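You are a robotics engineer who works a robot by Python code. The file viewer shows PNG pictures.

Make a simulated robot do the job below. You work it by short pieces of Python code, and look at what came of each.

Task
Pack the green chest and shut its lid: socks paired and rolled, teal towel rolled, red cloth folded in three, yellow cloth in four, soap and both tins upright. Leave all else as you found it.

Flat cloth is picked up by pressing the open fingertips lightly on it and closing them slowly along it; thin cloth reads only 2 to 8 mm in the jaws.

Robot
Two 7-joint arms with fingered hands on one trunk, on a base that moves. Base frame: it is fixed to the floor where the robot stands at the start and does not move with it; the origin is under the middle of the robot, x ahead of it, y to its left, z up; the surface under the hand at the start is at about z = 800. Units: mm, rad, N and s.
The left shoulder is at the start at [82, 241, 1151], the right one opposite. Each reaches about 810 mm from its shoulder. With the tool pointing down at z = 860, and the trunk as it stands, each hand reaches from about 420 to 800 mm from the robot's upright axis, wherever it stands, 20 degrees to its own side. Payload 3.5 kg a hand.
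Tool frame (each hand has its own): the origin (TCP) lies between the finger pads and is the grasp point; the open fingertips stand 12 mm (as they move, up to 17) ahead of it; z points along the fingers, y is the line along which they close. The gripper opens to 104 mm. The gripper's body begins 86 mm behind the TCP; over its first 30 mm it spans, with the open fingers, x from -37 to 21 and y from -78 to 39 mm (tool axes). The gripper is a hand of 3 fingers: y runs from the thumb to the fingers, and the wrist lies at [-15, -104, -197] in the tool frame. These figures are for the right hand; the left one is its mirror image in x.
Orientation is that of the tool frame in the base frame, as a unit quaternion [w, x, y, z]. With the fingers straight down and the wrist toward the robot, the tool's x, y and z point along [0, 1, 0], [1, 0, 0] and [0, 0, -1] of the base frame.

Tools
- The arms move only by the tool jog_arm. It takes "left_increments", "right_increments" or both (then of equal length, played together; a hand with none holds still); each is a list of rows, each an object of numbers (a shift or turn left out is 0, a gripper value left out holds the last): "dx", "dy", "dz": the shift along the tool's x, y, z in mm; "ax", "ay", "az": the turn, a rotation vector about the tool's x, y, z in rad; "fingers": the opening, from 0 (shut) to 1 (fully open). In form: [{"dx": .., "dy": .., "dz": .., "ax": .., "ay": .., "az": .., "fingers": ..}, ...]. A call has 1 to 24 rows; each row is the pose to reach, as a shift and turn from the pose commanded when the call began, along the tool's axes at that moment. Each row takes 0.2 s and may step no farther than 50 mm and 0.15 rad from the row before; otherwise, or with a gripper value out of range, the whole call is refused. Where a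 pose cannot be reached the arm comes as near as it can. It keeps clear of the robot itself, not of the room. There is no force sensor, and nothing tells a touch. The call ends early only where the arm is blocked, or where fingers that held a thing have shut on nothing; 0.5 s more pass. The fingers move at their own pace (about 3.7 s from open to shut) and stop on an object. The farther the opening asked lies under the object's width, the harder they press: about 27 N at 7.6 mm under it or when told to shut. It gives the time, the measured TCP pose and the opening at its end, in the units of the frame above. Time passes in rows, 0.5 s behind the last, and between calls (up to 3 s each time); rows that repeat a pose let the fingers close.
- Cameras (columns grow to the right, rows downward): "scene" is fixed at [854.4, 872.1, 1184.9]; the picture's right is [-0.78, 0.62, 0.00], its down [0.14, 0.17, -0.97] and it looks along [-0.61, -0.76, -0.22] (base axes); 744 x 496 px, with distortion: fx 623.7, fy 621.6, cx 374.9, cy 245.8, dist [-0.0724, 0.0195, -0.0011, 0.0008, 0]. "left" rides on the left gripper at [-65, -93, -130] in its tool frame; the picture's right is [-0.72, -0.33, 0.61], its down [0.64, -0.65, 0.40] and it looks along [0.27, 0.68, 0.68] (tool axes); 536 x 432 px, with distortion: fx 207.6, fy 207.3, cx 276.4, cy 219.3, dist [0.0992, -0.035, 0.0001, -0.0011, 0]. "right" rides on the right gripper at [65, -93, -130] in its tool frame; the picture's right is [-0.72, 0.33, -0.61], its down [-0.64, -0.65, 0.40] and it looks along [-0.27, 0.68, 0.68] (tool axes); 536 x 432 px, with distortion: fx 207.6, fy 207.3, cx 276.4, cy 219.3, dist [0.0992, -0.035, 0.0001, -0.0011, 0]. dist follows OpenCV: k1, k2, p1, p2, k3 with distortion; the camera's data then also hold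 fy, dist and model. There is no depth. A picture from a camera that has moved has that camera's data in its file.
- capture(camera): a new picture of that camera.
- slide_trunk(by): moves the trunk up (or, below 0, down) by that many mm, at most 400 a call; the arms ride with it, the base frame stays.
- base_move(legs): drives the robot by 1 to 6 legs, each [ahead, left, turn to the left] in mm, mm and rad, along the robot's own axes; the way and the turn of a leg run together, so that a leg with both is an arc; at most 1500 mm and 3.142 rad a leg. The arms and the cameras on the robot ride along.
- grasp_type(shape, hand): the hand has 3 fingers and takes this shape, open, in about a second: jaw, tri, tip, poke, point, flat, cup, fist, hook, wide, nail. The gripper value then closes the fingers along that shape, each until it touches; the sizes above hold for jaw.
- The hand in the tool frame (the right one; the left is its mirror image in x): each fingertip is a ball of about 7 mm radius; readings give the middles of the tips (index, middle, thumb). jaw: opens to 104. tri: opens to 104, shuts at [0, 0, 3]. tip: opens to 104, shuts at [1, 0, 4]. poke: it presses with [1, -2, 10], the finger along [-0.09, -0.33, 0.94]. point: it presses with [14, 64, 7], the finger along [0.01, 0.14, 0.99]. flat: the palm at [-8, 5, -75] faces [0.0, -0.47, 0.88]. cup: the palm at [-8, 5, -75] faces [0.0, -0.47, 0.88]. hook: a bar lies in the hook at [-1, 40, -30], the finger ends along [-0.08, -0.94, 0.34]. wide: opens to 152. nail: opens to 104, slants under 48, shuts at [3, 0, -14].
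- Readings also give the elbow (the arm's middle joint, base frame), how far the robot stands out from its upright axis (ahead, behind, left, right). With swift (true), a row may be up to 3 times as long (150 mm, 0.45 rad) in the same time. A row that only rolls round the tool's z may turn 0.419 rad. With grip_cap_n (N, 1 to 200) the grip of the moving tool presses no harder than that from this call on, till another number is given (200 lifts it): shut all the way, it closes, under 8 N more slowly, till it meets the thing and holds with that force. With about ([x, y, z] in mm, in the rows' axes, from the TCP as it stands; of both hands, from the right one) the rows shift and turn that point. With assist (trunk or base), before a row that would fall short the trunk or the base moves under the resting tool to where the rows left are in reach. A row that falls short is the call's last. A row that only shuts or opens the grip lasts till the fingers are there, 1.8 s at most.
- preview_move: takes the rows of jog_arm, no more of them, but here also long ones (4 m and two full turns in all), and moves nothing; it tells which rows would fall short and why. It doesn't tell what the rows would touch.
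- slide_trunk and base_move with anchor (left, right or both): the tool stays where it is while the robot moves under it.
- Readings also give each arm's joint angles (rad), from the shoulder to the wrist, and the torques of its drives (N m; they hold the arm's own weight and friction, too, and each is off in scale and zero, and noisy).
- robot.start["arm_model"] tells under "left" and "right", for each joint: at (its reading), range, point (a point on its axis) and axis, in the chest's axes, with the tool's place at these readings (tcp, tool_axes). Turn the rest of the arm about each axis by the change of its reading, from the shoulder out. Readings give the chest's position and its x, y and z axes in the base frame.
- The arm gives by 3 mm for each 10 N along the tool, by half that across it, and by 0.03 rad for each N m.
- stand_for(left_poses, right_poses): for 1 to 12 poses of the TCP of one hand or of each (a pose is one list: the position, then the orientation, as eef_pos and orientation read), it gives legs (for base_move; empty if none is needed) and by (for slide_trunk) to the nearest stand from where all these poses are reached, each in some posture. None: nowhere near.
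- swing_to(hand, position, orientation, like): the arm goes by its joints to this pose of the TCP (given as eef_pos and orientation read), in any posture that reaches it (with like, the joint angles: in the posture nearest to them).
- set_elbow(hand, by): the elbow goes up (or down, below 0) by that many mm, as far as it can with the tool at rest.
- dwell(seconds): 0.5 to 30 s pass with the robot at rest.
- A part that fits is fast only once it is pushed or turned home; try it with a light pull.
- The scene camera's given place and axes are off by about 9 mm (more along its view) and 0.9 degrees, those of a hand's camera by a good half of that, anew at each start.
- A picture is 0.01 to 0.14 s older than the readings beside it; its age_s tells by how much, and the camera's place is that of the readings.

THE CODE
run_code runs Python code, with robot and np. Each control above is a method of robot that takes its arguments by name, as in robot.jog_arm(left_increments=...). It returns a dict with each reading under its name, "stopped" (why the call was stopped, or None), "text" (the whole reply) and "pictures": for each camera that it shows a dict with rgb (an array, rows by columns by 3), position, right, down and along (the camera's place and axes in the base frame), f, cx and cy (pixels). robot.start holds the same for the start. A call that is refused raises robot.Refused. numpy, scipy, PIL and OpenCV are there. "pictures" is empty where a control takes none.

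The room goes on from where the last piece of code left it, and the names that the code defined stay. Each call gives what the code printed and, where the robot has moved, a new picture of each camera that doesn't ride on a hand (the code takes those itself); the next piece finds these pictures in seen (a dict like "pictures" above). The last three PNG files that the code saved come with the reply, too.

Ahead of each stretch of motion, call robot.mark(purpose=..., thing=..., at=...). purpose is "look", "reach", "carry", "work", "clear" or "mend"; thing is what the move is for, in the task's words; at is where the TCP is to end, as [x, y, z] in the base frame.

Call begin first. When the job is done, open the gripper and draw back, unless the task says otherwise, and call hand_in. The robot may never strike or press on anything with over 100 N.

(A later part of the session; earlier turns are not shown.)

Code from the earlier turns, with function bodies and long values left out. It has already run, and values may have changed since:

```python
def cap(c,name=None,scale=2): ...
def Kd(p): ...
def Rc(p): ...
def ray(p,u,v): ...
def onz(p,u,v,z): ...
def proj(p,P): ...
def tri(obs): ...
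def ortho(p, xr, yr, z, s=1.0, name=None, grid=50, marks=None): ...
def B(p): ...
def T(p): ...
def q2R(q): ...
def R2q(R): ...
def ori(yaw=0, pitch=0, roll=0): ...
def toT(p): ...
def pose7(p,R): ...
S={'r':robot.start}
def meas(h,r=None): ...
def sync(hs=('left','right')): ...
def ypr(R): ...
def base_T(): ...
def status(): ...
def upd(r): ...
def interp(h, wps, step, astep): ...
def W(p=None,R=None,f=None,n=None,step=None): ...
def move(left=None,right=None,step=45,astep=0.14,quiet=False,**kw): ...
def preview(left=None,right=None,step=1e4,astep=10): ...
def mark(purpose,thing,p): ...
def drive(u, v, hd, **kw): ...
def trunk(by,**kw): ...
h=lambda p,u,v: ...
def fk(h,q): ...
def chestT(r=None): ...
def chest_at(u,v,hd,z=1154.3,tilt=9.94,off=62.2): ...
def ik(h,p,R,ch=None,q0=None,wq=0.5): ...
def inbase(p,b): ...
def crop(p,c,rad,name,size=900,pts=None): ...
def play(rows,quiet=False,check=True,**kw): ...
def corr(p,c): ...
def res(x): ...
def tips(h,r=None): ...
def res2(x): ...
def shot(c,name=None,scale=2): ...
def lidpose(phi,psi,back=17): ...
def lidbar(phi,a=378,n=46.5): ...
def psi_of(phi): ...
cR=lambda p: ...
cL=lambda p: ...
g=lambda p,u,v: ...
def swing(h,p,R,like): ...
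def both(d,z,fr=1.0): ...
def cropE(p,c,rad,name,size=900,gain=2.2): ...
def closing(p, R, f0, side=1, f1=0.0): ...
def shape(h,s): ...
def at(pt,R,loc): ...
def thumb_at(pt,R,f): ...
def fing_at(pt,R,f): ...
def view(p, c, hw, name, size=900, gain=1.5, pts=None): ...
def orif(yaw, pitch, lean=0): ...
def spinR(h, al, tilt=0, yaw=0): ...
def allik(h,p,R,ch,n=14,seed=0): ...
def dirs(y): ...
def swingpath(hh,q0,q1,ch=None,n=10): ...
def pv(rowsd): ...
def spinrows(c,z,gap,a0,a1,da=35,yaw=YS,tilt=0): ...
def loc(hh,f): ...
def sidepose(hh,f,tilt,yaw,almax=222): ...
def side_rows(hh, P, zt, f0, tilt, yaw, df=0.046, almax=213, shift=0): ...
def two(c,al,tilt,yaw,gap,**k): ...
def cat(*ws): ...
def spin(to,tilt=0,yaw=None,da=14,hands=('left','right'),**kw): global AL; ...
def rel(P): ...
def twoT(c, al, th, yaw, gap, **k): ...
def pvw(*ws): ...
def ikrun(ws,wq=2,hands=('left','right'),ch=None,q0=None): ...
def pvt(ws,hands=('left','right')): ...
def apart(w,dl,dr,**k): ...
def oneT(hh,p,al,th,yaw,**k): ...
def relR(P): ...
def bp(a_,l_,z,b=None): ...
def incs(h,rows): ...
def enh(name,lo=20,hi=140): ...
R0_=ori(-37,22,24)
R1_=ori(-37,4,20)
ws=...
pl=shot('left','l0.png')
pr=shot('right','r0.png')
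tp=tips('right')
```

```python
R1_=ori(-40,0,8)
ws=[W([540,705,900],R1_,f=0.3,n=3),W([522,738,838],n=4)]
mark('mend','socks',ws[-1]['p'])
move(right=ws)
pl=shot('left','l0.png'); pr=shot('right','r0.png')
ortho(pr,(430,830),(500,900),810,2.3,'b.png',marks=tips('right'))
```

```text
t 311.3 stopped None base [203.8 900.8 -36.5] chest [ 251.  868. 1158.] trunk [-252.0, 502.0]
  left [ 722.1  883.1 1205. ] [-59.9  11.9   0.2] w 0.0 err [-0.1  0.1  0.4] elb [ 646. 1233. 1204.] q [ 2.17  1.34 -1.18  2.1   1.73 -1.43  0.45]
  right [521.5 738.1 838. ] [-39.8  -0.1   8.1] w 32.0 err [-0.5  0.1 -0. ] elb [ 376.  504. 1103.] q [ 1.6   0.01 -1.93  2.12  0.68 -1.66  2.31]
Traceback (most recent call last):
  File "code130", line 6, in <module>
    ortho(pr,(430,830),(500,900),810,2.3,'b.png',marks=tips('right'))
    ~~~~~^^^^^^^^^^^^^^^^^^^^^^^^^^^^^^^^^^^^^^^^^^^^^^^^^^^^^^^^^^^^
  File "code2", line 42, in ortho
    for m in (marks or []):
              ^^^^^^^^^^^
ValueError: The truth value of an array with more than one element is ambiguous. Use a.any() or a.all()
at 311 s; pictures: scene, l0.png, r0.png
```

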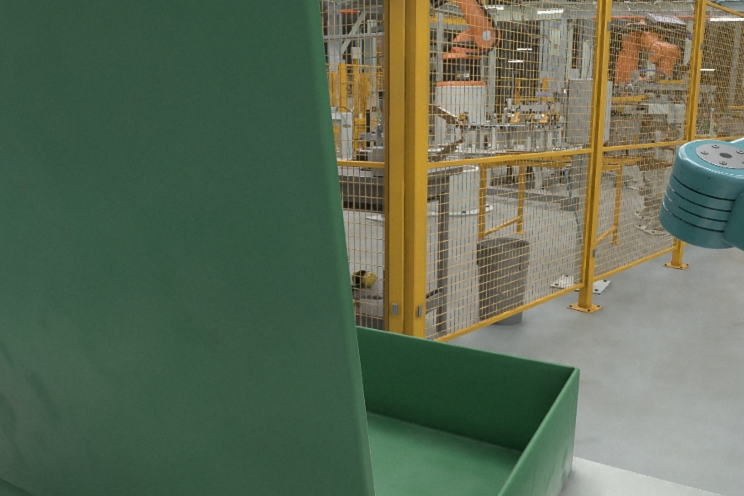

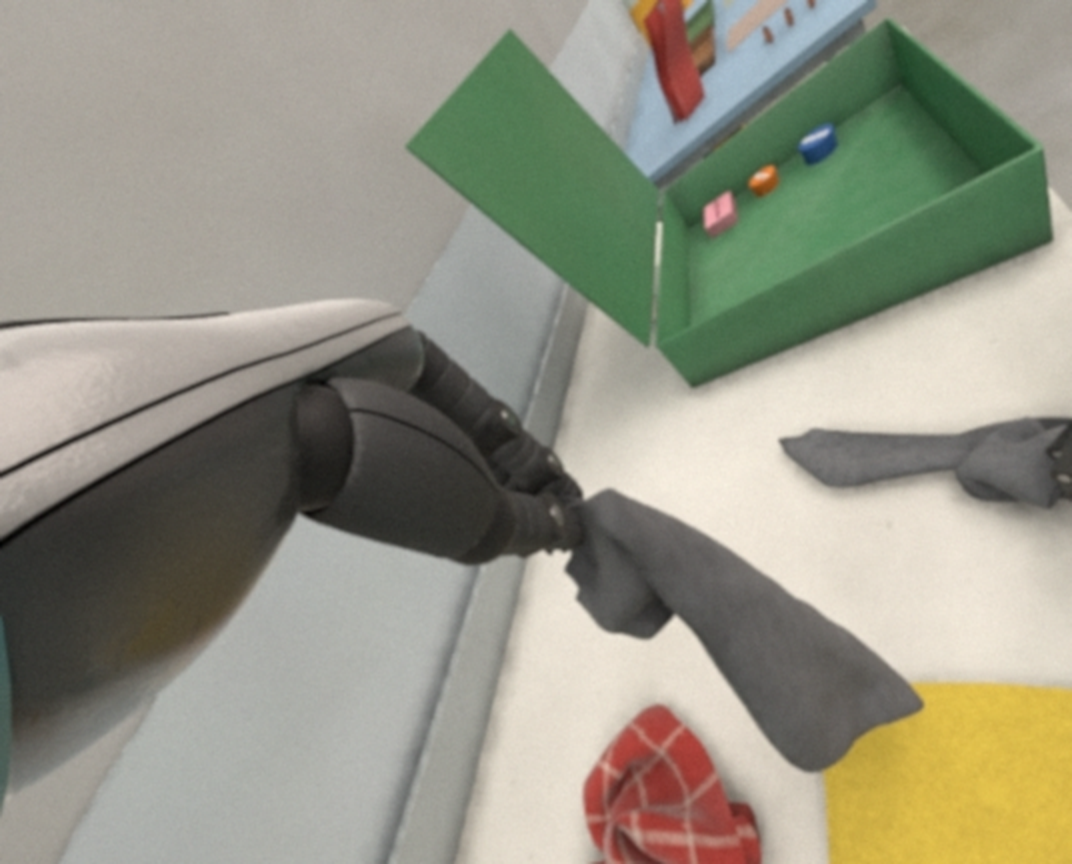

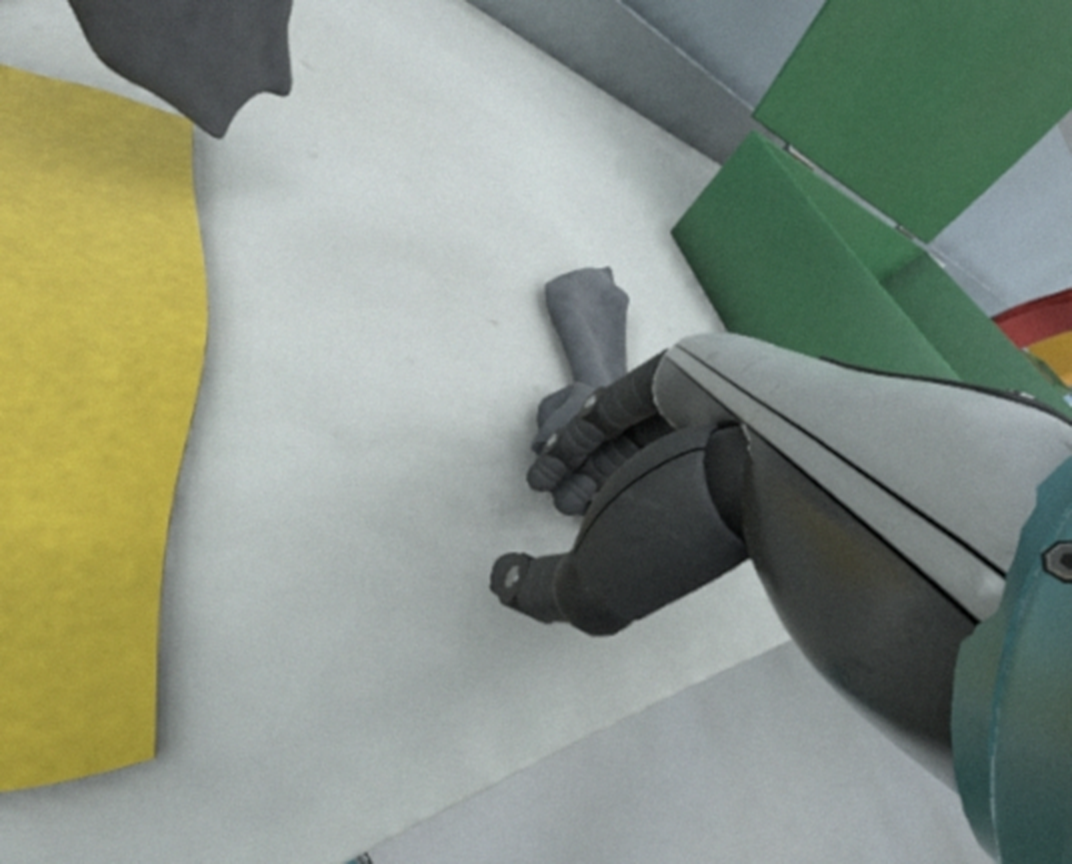

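```python
mark('mend','socks',[590,640,960])
move(right=[W([530,725,900],n=2),W([590,620,965],ori(-20,-3,0),f=0.5,n=4)])
pl=shot('left','l0.png'); pr=shot('right','r0.png')
ortho(pr,(480,830),(480,830),808,2.6,'b.png');enh('b.png',30,170)
```

```text
t 313.5 stopped None base [203.8 900.8 -36.5] chest [ 251.  868. 1158.] trunk [-252.0, 502.0]
  left [ 722.  883. 1205.] [-59.9  11.9   0.2] w 0.0 err [-0.2  0.1  0.4] elb [ 646. 1233. 1204.] q [ 2.17  1.34 -1.18  2.1   1.73 -1.43  0.45]
  right [589.4 620.9 964.7] [-20.2  -3.    0.1] w 51.1 err [-0.6  0.9 -0.3] elb [ 312.  430. 1197.] q [ 1.9   0.35 -1.69  1.95  1.09 -1.32  1.42]
at 314 s; pictures: scene, l0.png, r0.png, b.png
```

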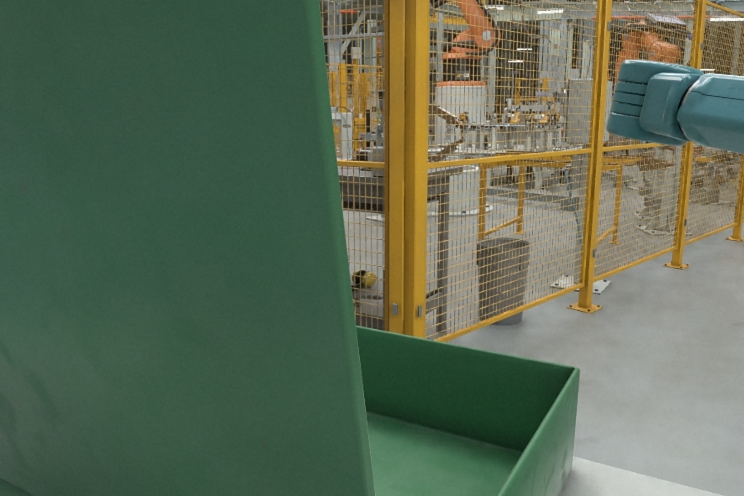

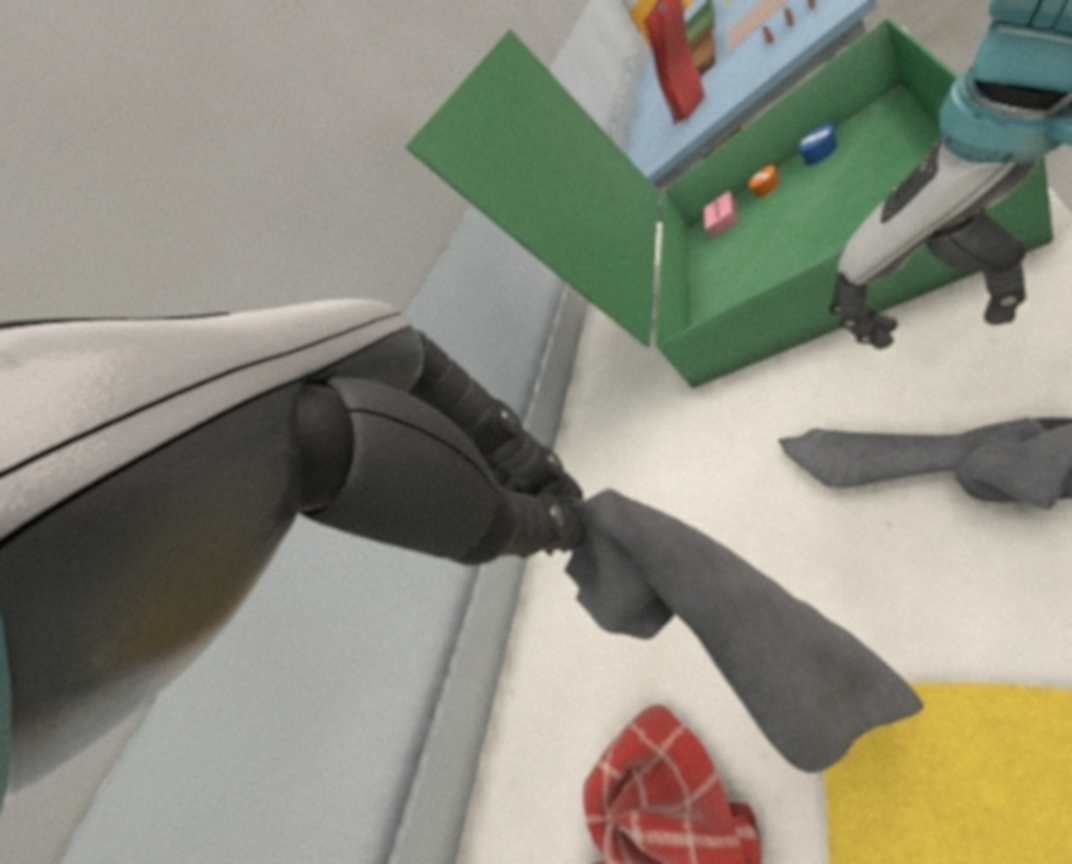

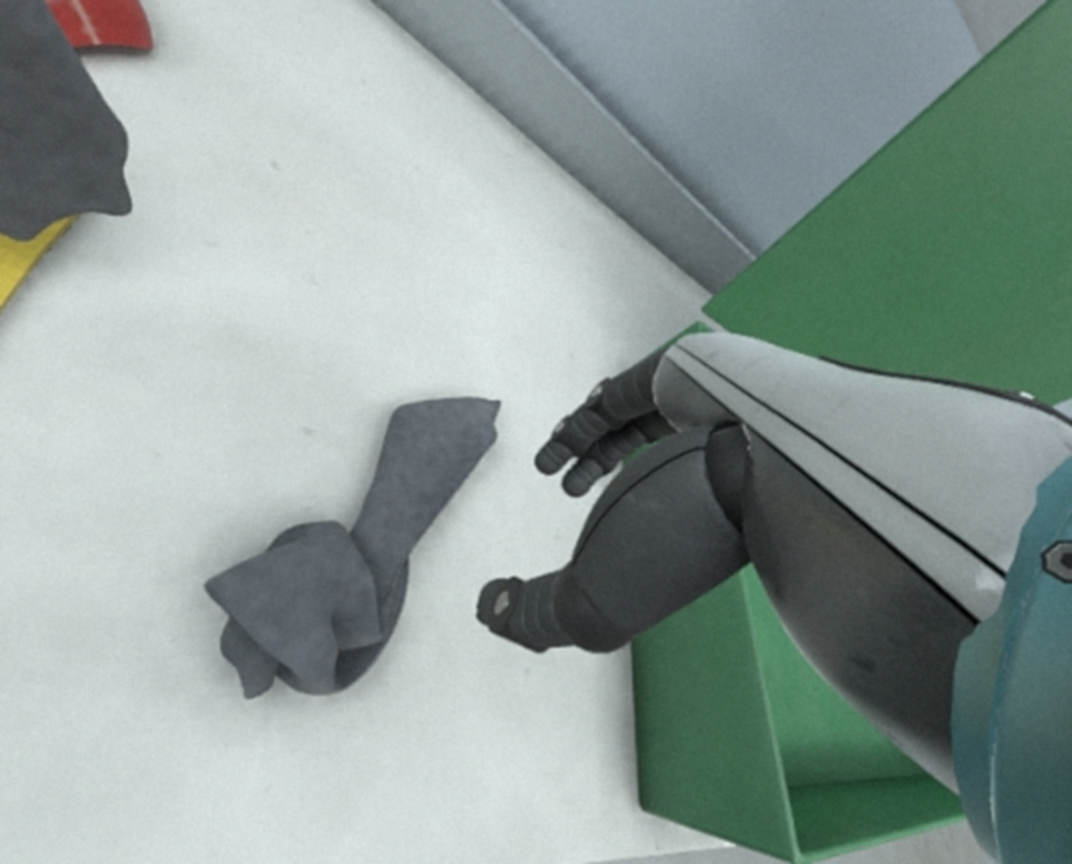

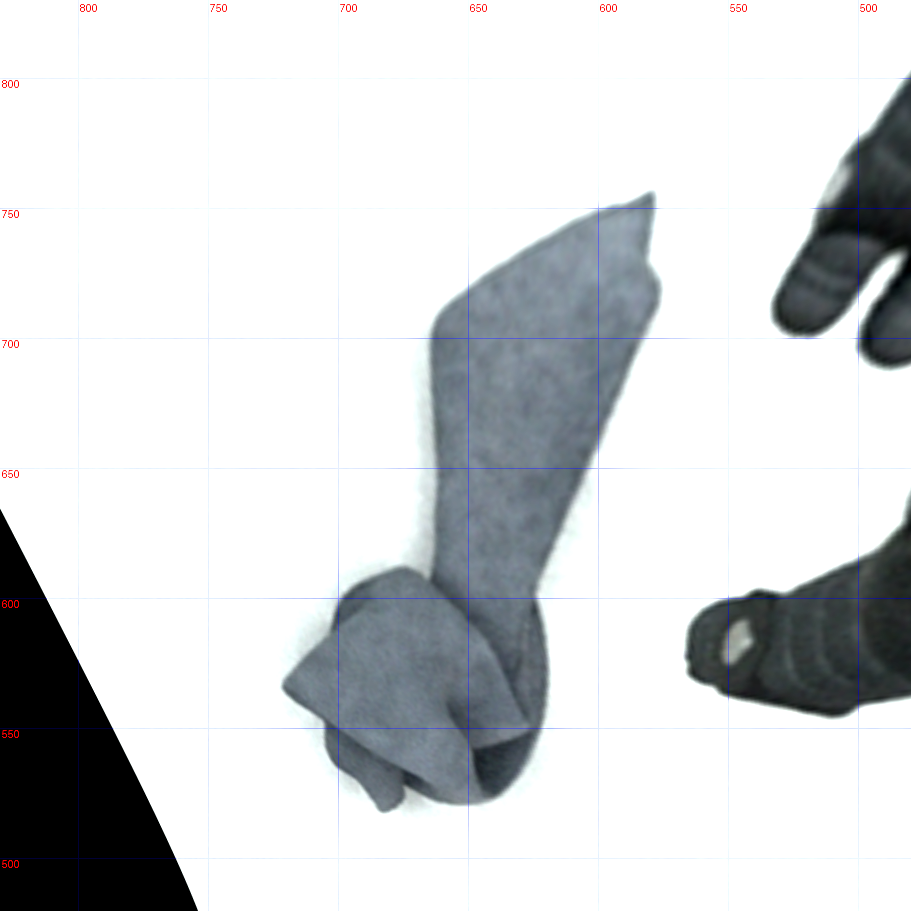

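```python
vr=view(pr,(565,670,815),75,'a.png',gain=1);enh('a.png',60,135)
vl=view(pl,(565,670,815),75,'b.png',gain=1);enh('b.png',60,135)
print(tri([(pl,922/2,706/2),(pr,130/2,210/2)]),tri([(pl,810/2,770/2),(pr,25/2,238/2)]))
print(tri([(pl,1050/2,505/2),(pr,206/2,585/2)]))
```

```text
(array([702.83481655, 847.37637637, 849.29596586]), [array([-27.2, -23.3]), array([-51.9,   5.2])]) (array([803.49673838, 923.58737628, 687.94304071]), [array([3.7, 2.7]), array([ 4.9, -2.2])])
(array([564.01805873, 719.71263508, 825.11164109]), [array([0.7, 0.1]), array([ 0.7, -0.7])])
at 314 s; pictures: a.png, b.png
```

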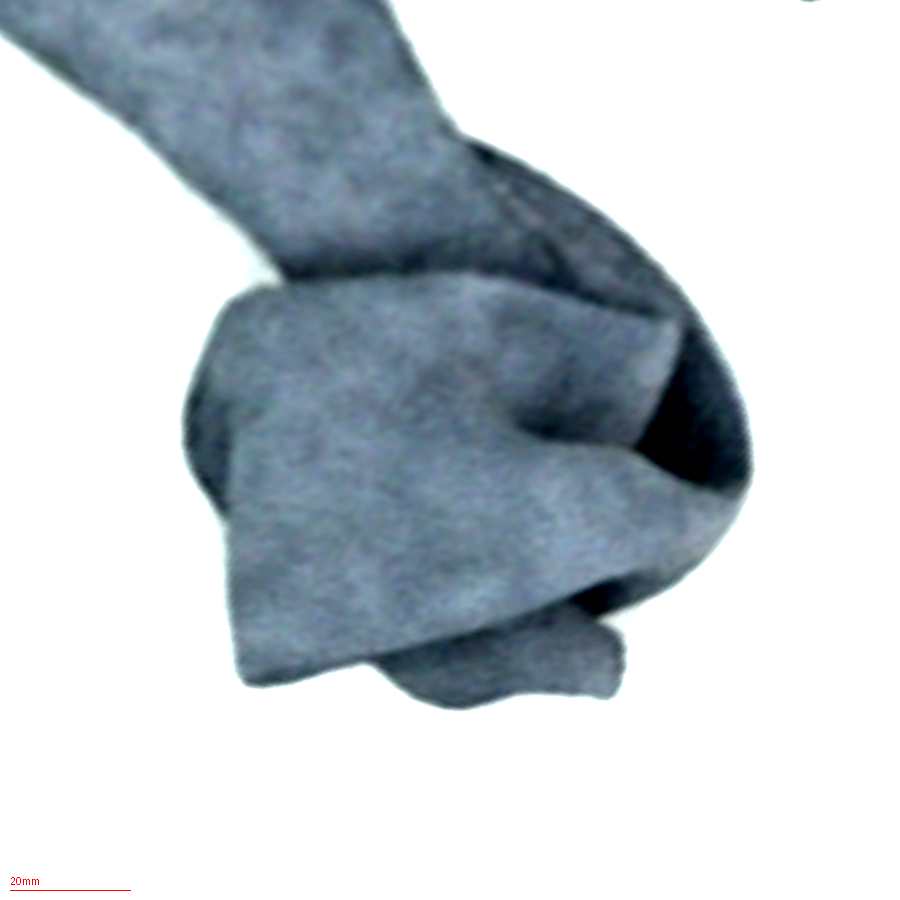

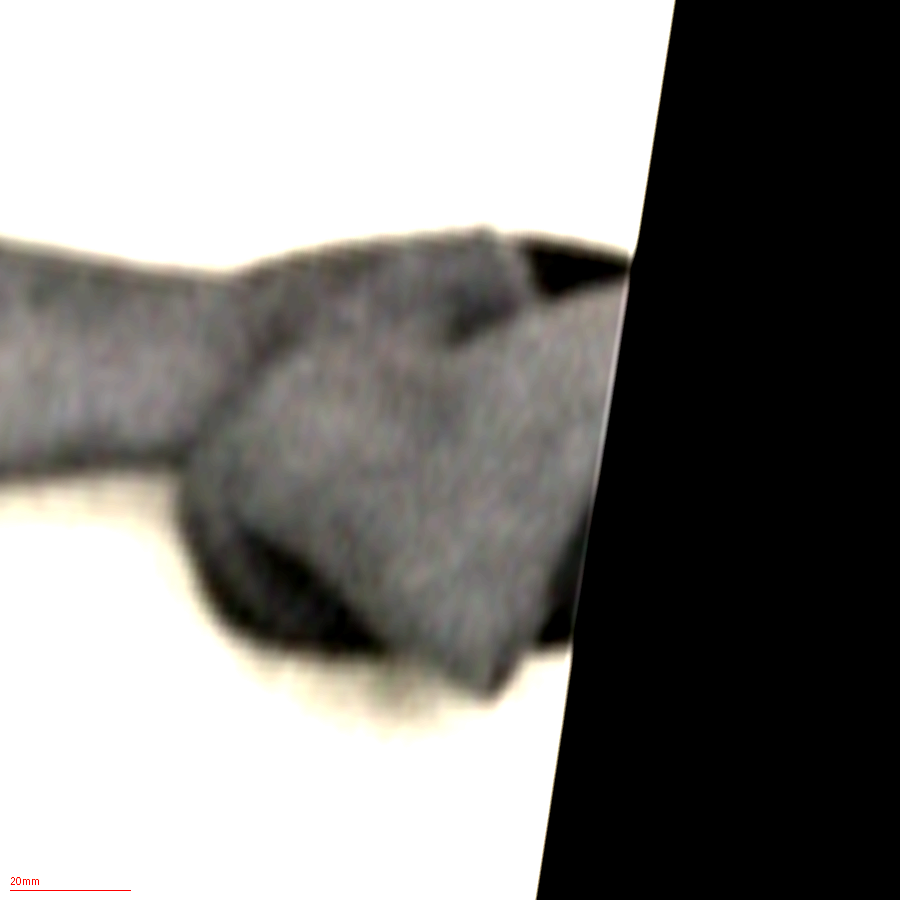

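```python
PA=np.array([567.,703,822]);RA=ori(-15,0,0)
mark('mend','socks',PA)
move(right=[W(PA+[0,0,45],RA,f=0.42,n=4),W(PA,n=3),W(f=0,n=9)],grip_cap_n=12)
move(right=[W(PA+[10,-10,70],n=3),W([660,600,1050],ori(-15,8,5),n=6),W([680,560,1160],ori(-15,12,10),n=5)])
pl=shot('left','l0.png'); pr=shot('right','r0.png')
```

```text
t 319.6 stopped None base [203.8 900.8 -36.5] chest [ 251.  868. 1158.] trunk [-252.0, 502.0]
  left [ 722.  883. 1205.] [-59.9  11.9   0.2] w 0.0 err [-0.2  0.1  0.4] elb [ 645. 1233. 1204.] q [ 2.17  1.34 -1.18  2.1   1.73 -1.42  0.45]
  right [566.1 703.1 822.3] [-15.   -0.2   0. ] w 0.0 err [-0.9  0.1  0.3] elb [ 354.  473. 1109.] q [ 1.62  0.14 -1.94  1.97  0.63 -1.3   1.71]
t 322.8 stopped None base [203.8 900.8 -36.5] chest [ 251.  868. 1158.] trunk [-252.0, 502.0]
  left [ 722.  883. 1205.] [-59.9  11.9   0.2] w 0.0 err [-0.2  0.1  0.4] elb [ 646. 1233. 1204.] q [ 2.17  1.34 -1.18  2.1   1.73 -1.43  0.45]
  right [ 679.1  560.1 1160.3] [-14.9  12.    9.9] w 0.0 err [-0.9  0.1  0.3] elb [ 289.  427. 1250.] q [ 2.06  0.4  -1.45  1.55  1.33 -1.13  0.93]
at 323 s; pictures: scene, l0.png, r0.png
```

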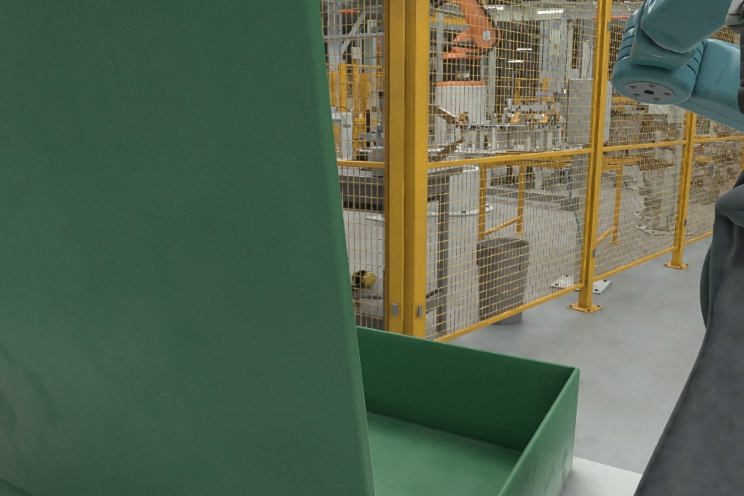

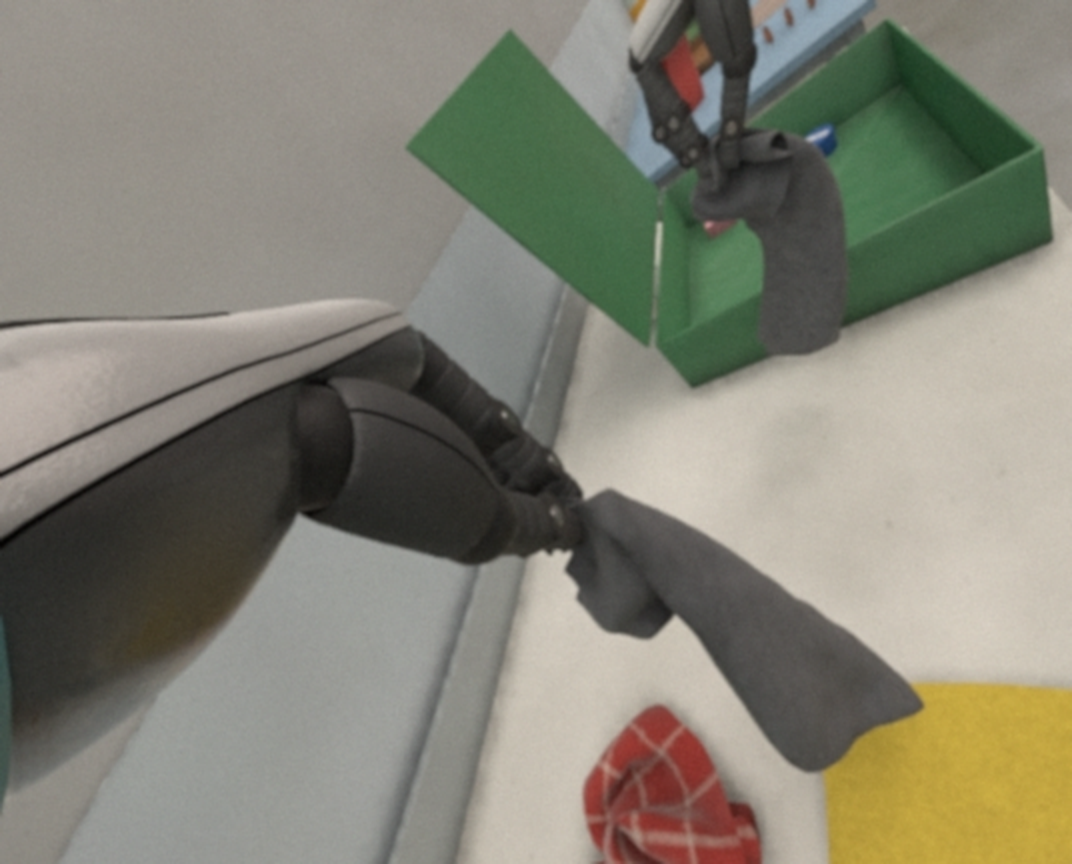

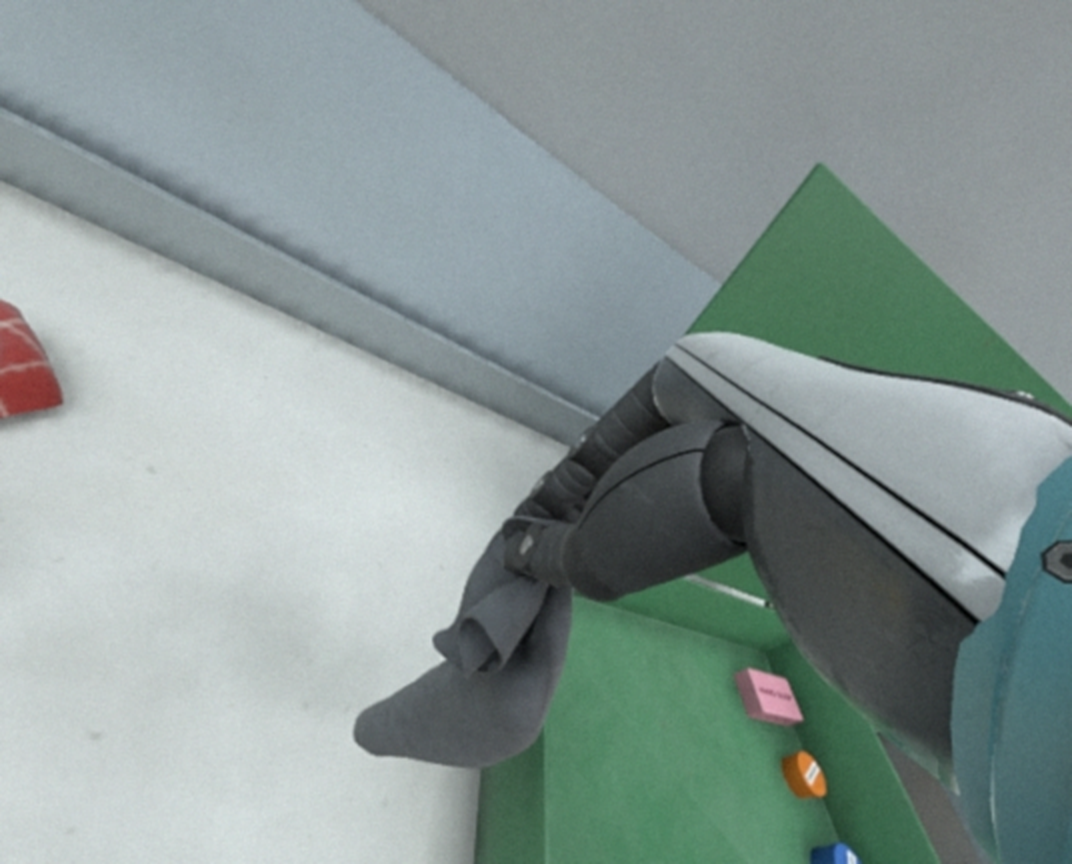

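```python
pl=shot('left','l0.png'); pr=shot('right','r0.png'); ps=shot('scene')
vl=view(pl,(670,560,1020),190,'a.png',gain=1);enh('a.png',30,160)
```

```text
at 325 s; pictures: l0.png, r0.png, a.png
```

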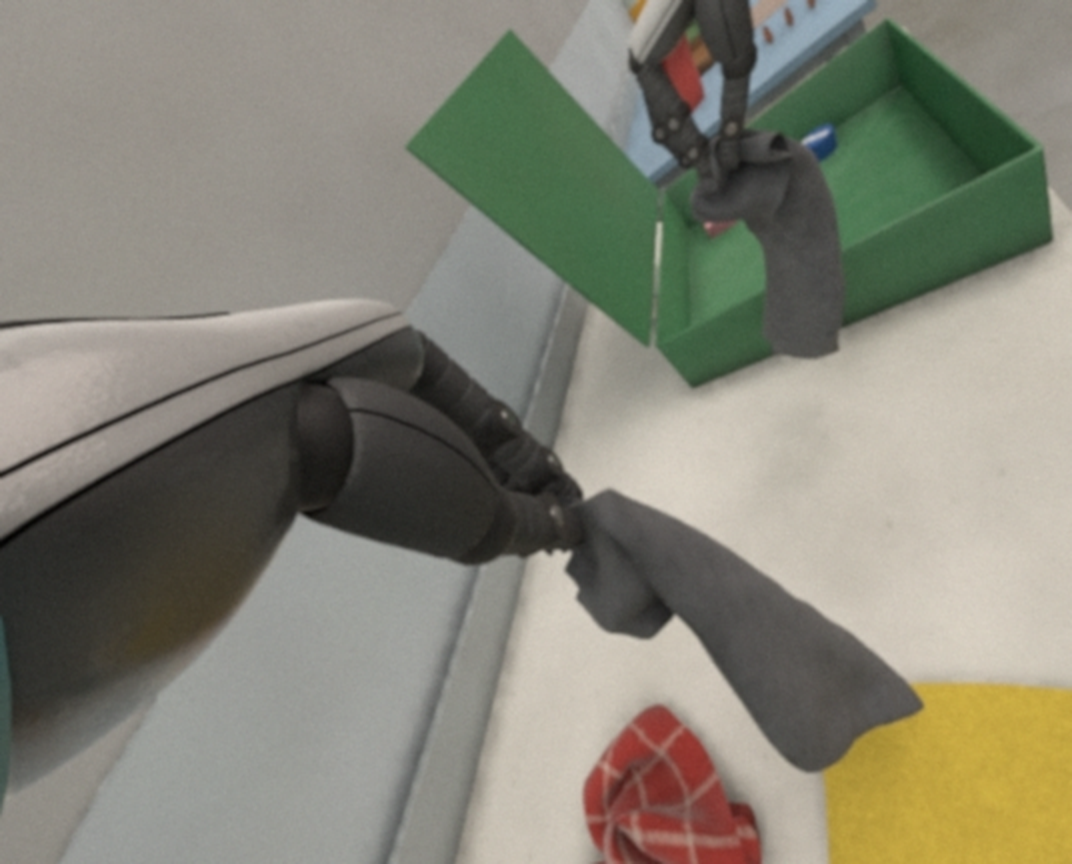

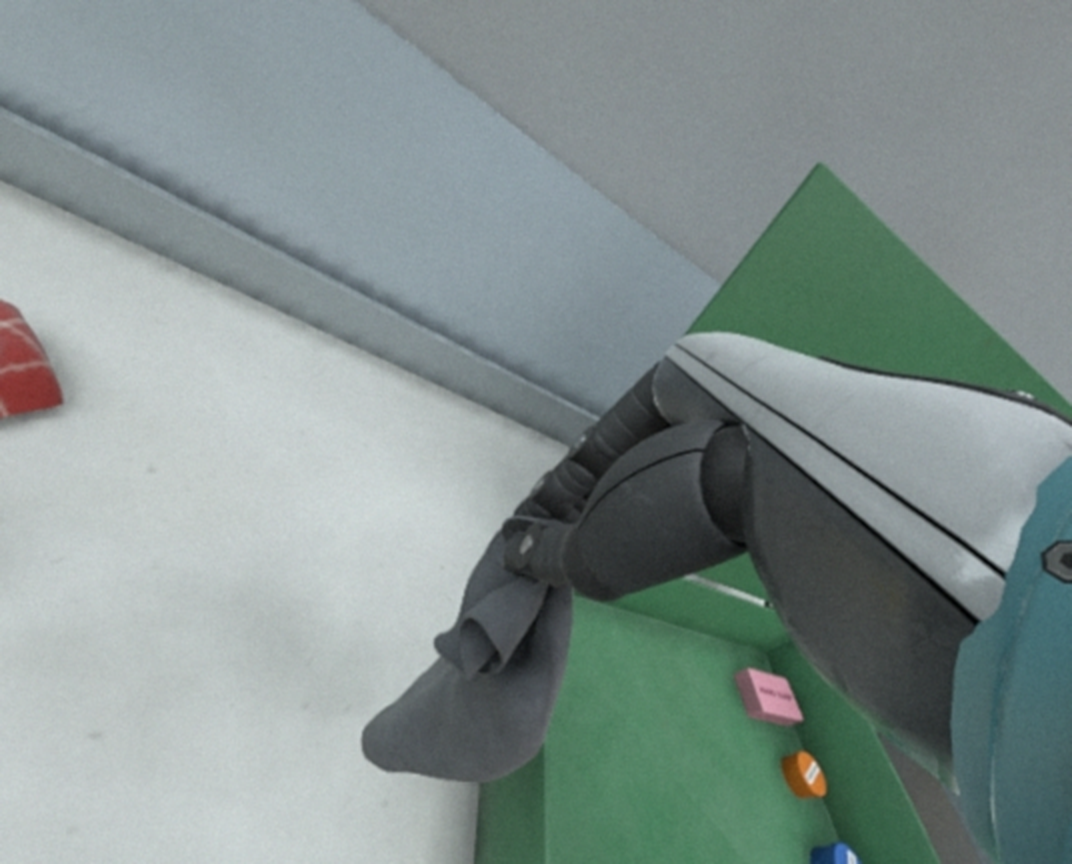

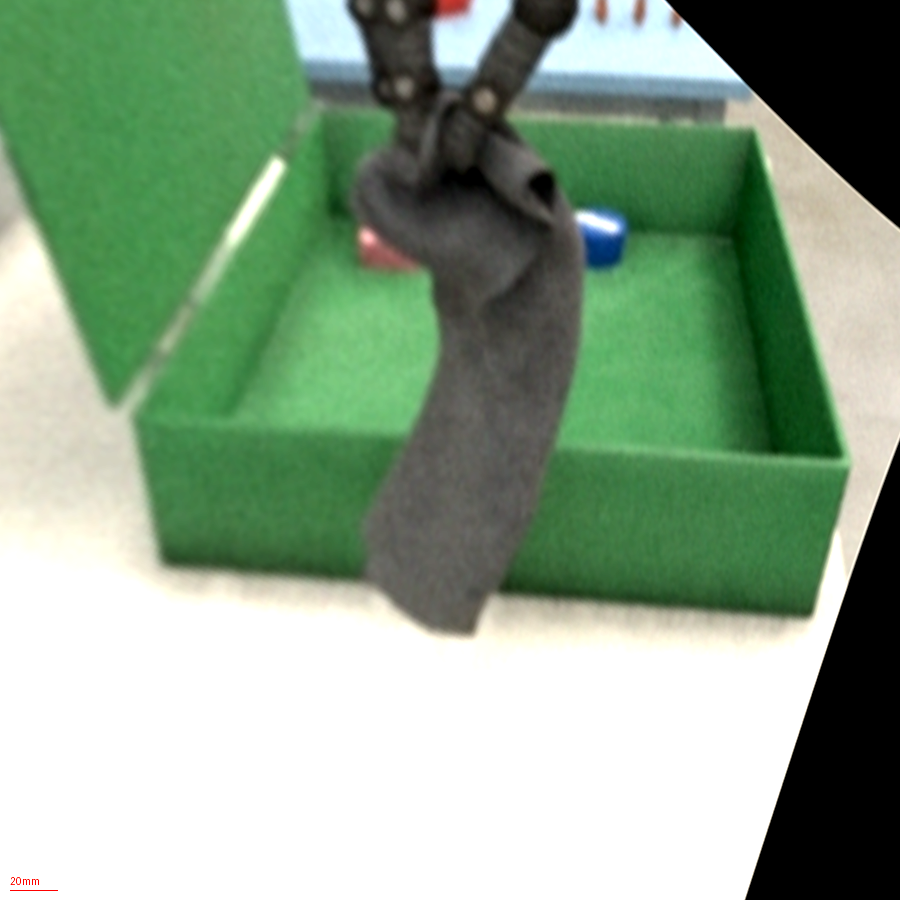

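```python
wr=W([640,520,1150],ori(58,12,0),n=12)
print(pvt([{'right':wr}],('right',)))
mark('mend','socks',wr['p'])
move(right=[wr])
pl=shot('left','l0.png'); pr=shot('right','r0.png')
```

```text
every row is in reach
t 328.2 stopped None base [203.8 900.8 -36.5] chest [ 251.  868. 1157.] trunk [-252.0, 502.0]
  left [ 721.9  882.8 1205.1] [-59.9  11.9   0.3] w 0.0 err [-0.3 -0.1  0.5] elb [ 646. 1233. 1203.] q [ 2.17  1.34 -1.18  2.1   1.73 -1.43  0.45]
  right [ 639.1  520.4 1150.7] [58.  12.   0.1] w 0.0 err [-0.9  0.4  0.7] elb [ 326.  444. 1208.] q [ 1.88  0.27 -1.13  0.83  2.08 -1.55 -0.94]
at 329 s; pictures: scene, l0.png, r0.png
```

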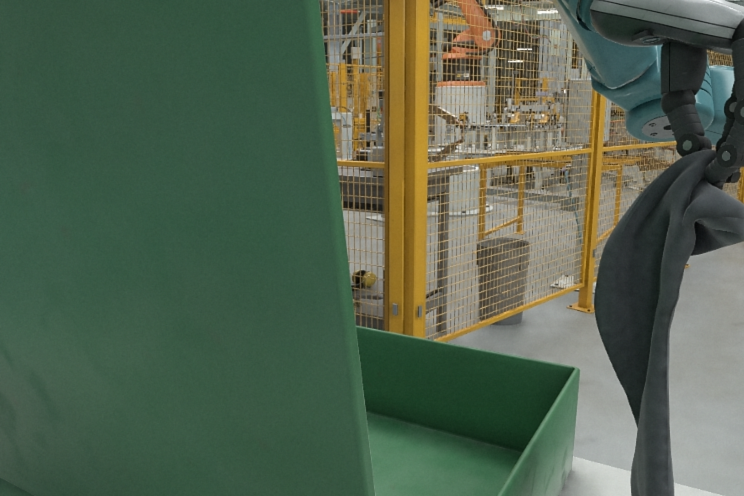

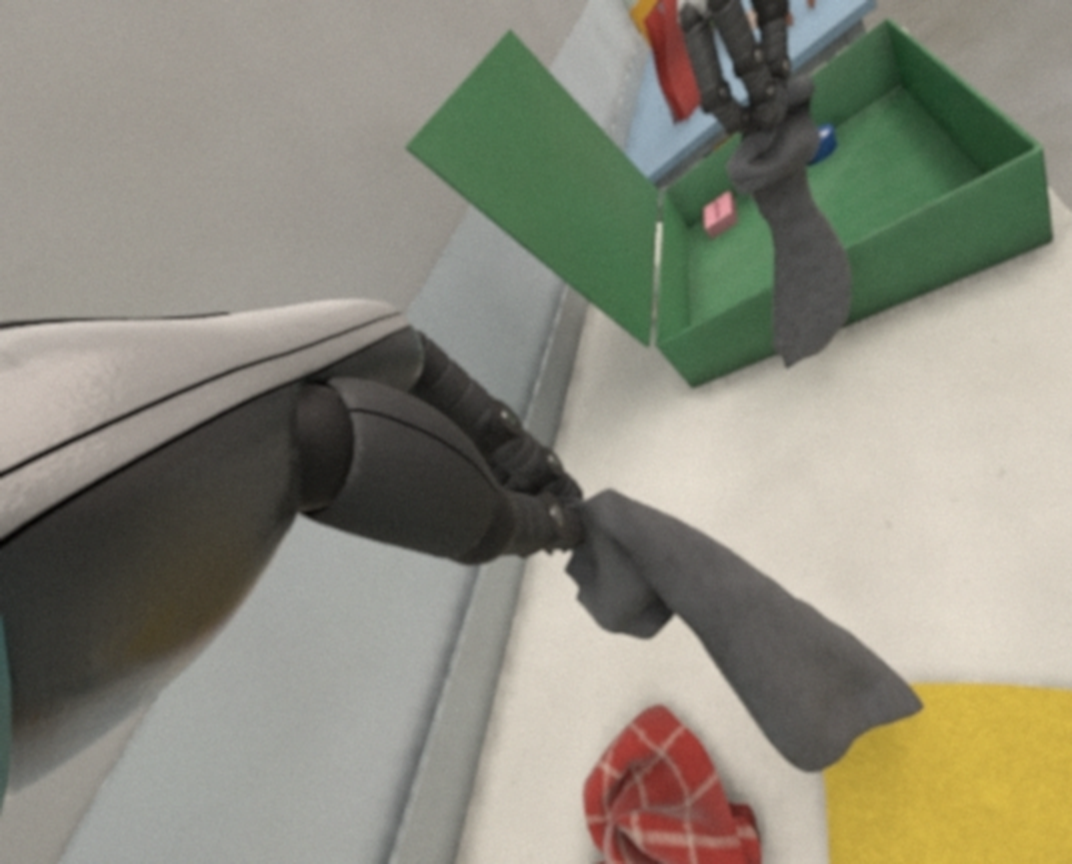

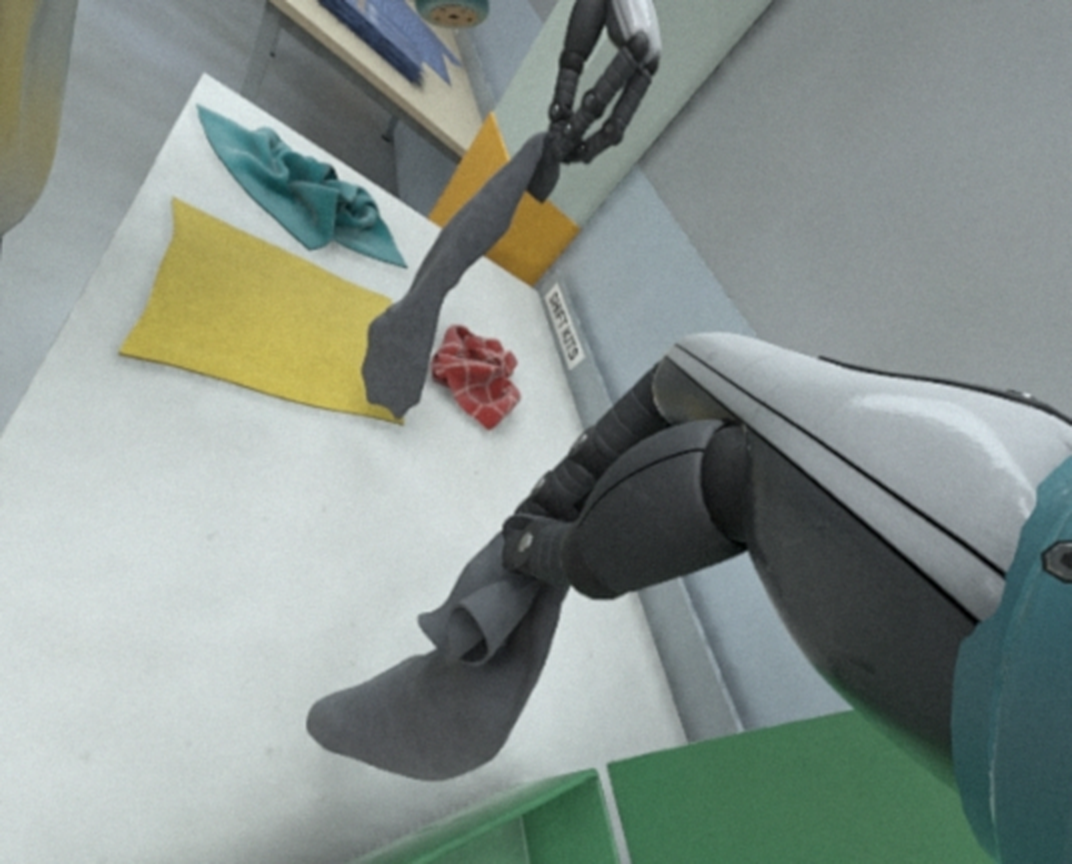

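```python
pl=shot('left'); pr=shot('right'); ps=shot('scene')
vr=view(pr,(710,890,1030),200,'a.png',gain=1);enh('a.png',30,170)
vl=view(pl,(640,520,1020),170,'b.png',gain=1);enh('b.png',30,170)
vl2=view(pl,(700,890,930),130,'c.png',gain=1);enh('c.png',30,170)
print(np.round(pr['position']),np.round(pl['position']))
```

```text
[ 521.  453. 1265.] [ 608.  955. 1305.]
at 330 s; pictures: a.png, b.png, c.png
```

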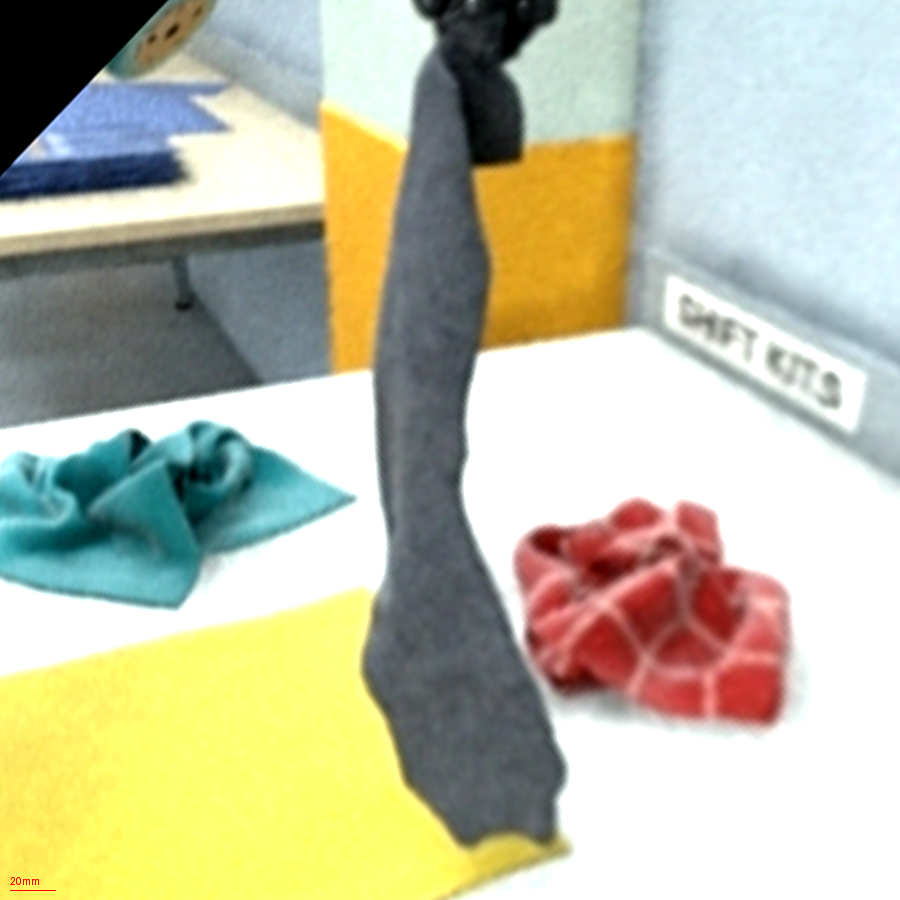

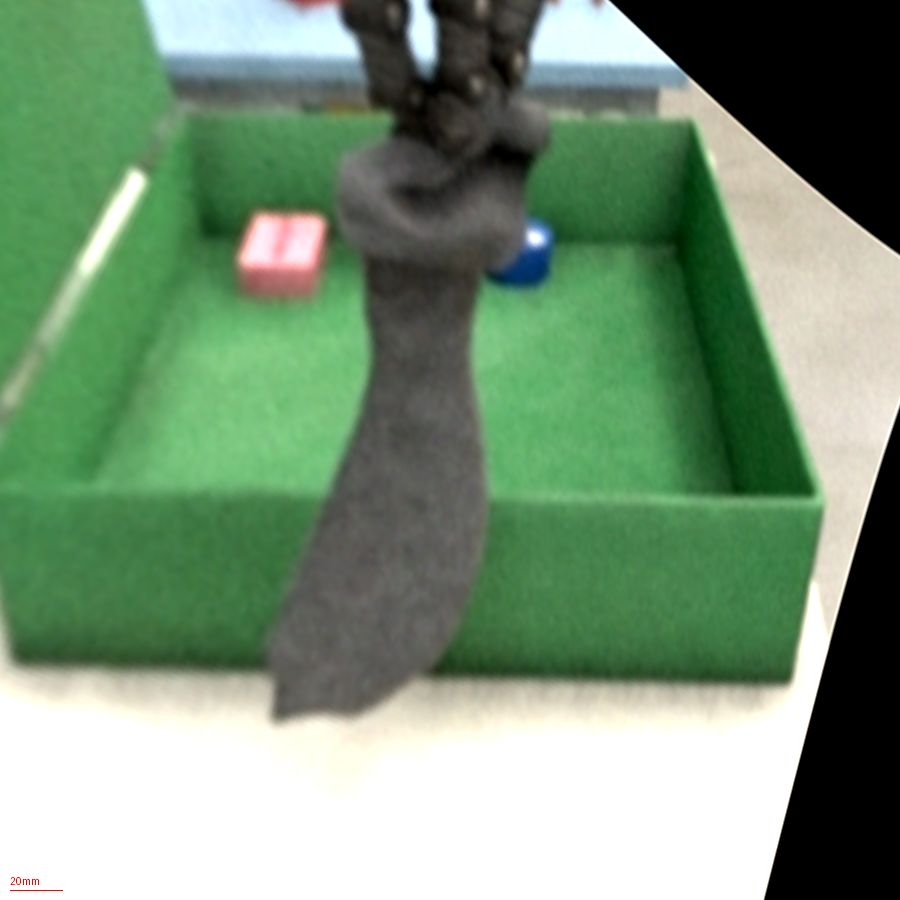

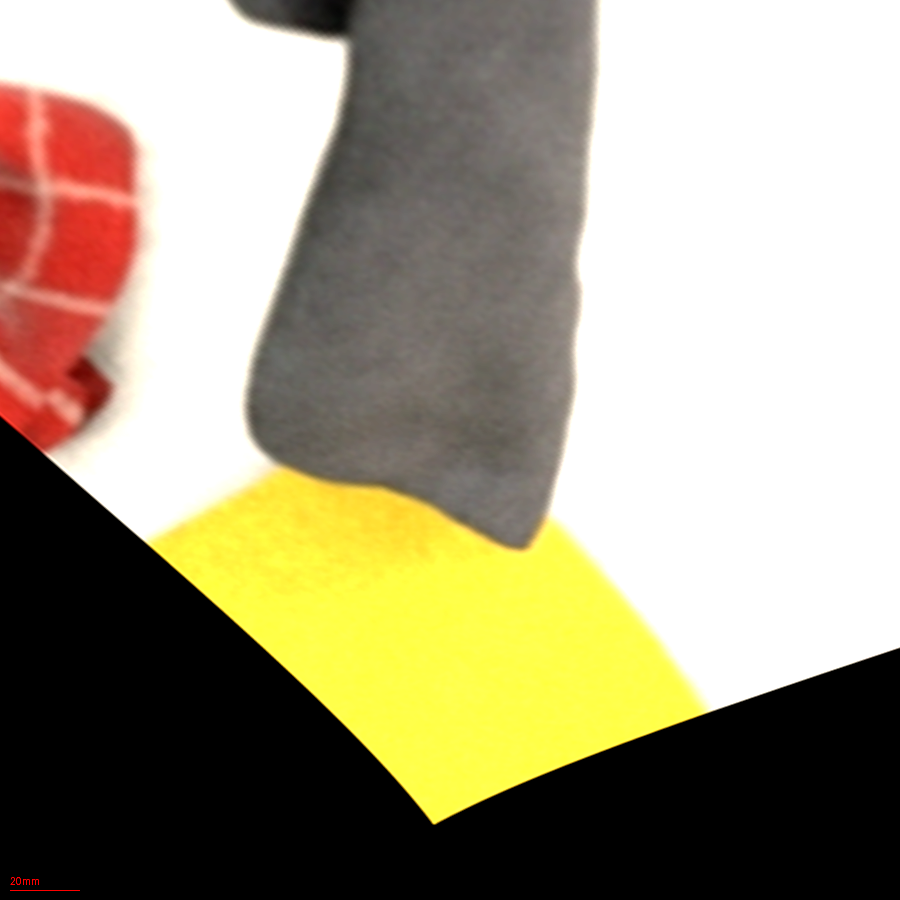

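```python
for a_,c_ in (((363,665),(525,548)),((468,845),(525,548)),((548,840),(525,548)),((465,470),(250,430)),((490,265),(250,430)),((562,775),(250,430)),((385,590),(525,548))):
    X,e=tri([vr(*a_),vl2(*c_)]);print(a_,c_,X.round(),e)
# older right picture (t=314) is gone; use rays at plausible range
o=np.array(pr['position'])
for a_ in ((468,845),(548,840),(562,775),(405,780),(363,665)):
    rr=ray(*vr(*a_));print(a_,[(o+rr*t_).round().tolist() for t_ in (540,580,620,660)])
print(tri([vl(275,718),(pr,308/2,720/2)]))
```

```text
(363, 665) (525, 548) [665. 889. 927.] [array([-0.1, -0.1]), array([-0.3, -0.1])]
(468, 845) (525, 548) [695. 866. 819.] [array([-5.6, -1.9]), array([-11.8,  -3.9])]
(548, 840) (525, 548) [714. 858. 818.] [array([-12.6,  -4.9]), array([-27. , -10.9])]
(465, 470) (250, 430) [727. 935. 991.] [array([-3.9, -1.4]), array([-10.2,  -4.8])]
(490, 265) (250, 430) [ 715.  932. 1091.] [array([-13.7,  -6.3]), array([-42.2, -24.3])]
(562, 775) (250, 430) [793. 925. 785.] [array([-1.2, -0.3]), array([-2.3, -1. ])]
(385, 590) (525, 548) [669. 893. 963.] [array([-4.2, -1.9]), array([-11.2,  -3.6])]
(468, 845) [[681.0, 803.0, 886.0], [693.0, 829.0, 858.0], [704.0, 855.0, 830.0], [716.0, 881.0, 802.0]]
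(548, 840) [[712.0, 790.0, 889.0], [727.0, 815.0, 861.0], [741.0, 840.0, 833.0], [755.0, 864.0, 805.0]]
(562, 775) [[726.0, 803.0, 909.0], [741.0, 829.0, 882.0], [756.0, 855.0, 856.0], [771.0, 881.0, 830.0]]
(405, 780) [[663.0, 831.0, 906.0], [673.0, 858.0, 879.0], [684.0, 886.0, 853.0], [694.0, 914.0, 826.0]]
(363, 665) [[658.0, 866.0, 945.0], [668.0, 896.0, 921.0], [678.0, 927.0, 897.0], [688.0, 958.0, 874.0]]
(array([692.76501289, 500.28662415, 845.03861708]), [array([14.4, -1.8]), array([22.2, -3.8])])
at 330 s; pictures: none, as the robot has not moved
```

```python
wl=W([548,748,1178],ori(-132,0,0),n=14)
rest=[W([600,718,1120],ori(-130,0,0)),W([720,648,1000],ori(-105,5,0)),W([850,580,850],ori(-70,12,0))]
wr=W([600,480,1170],ori(50,12,0),n=14)
print(pvt([{'left':w,'right':wr} for w in [wl]+rest]));ikrun([{'left':w} for w in [wl]+rest],hands=('left',))
mark('mend','socks',wl['p'])
move(left=[wl],right=[wr])
```

```text
every row is in reach
left [ 1.97  0.67 -1.07  1.88  2.16 -1.48 -0.26] 0.0 elb [ 704. 1039. 1224.] wr [ 629.  815. 1375.] cam [ 562.  861. 1308.]
left [ 1.84  0.67 -1.15  1.79  2.04 -1.43 -0.42] 0.0 elb [ 710. 1036. 1191.] wr [ 679.  788. 1317.] cam [ 610.  831. 1250.]
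left [ 1.63  0.66 -1.29  1.52  1.74 -1.09 -0.4 ] 0.0 elb [ 711. 1030. 1133.] wr [ 766.  761. 1187.] cam [ 684.  765. 1121.]
left [ 1.41  0.42 -1.38  0.97  1.34 -0.59 -0.07] 0.0 elb [ 686.  964. 1065.] wr [ 815.  720. 1021.] cam [749. 669. 958.]
t 332.9 stopped None base [203.8 900.8 -36.5] chest [ 251.  869. 1160.] trunk [-252.0, 502.0]
  left [ 548.4  747.6 1177.4] [-132.2   -0.1    0.1] w 0.0 err [ 0.4 -0.4 -0.6] elb [ 701. 1047. 1237.] q [ 2.02  0.69 -1.16  1.88  2.2  -1.43 -0.3 ]
  right [ 599.9  480.2 1170.4] [50.  12.   0.1] w 0.0 err [-0.1  0.2  0.4] elb [ 279.  409. 1207.] q [ 1.87  0.47 -1.1   1.04  2.06 -1.52 -0.78]
at 333 s; pictures: scene
```

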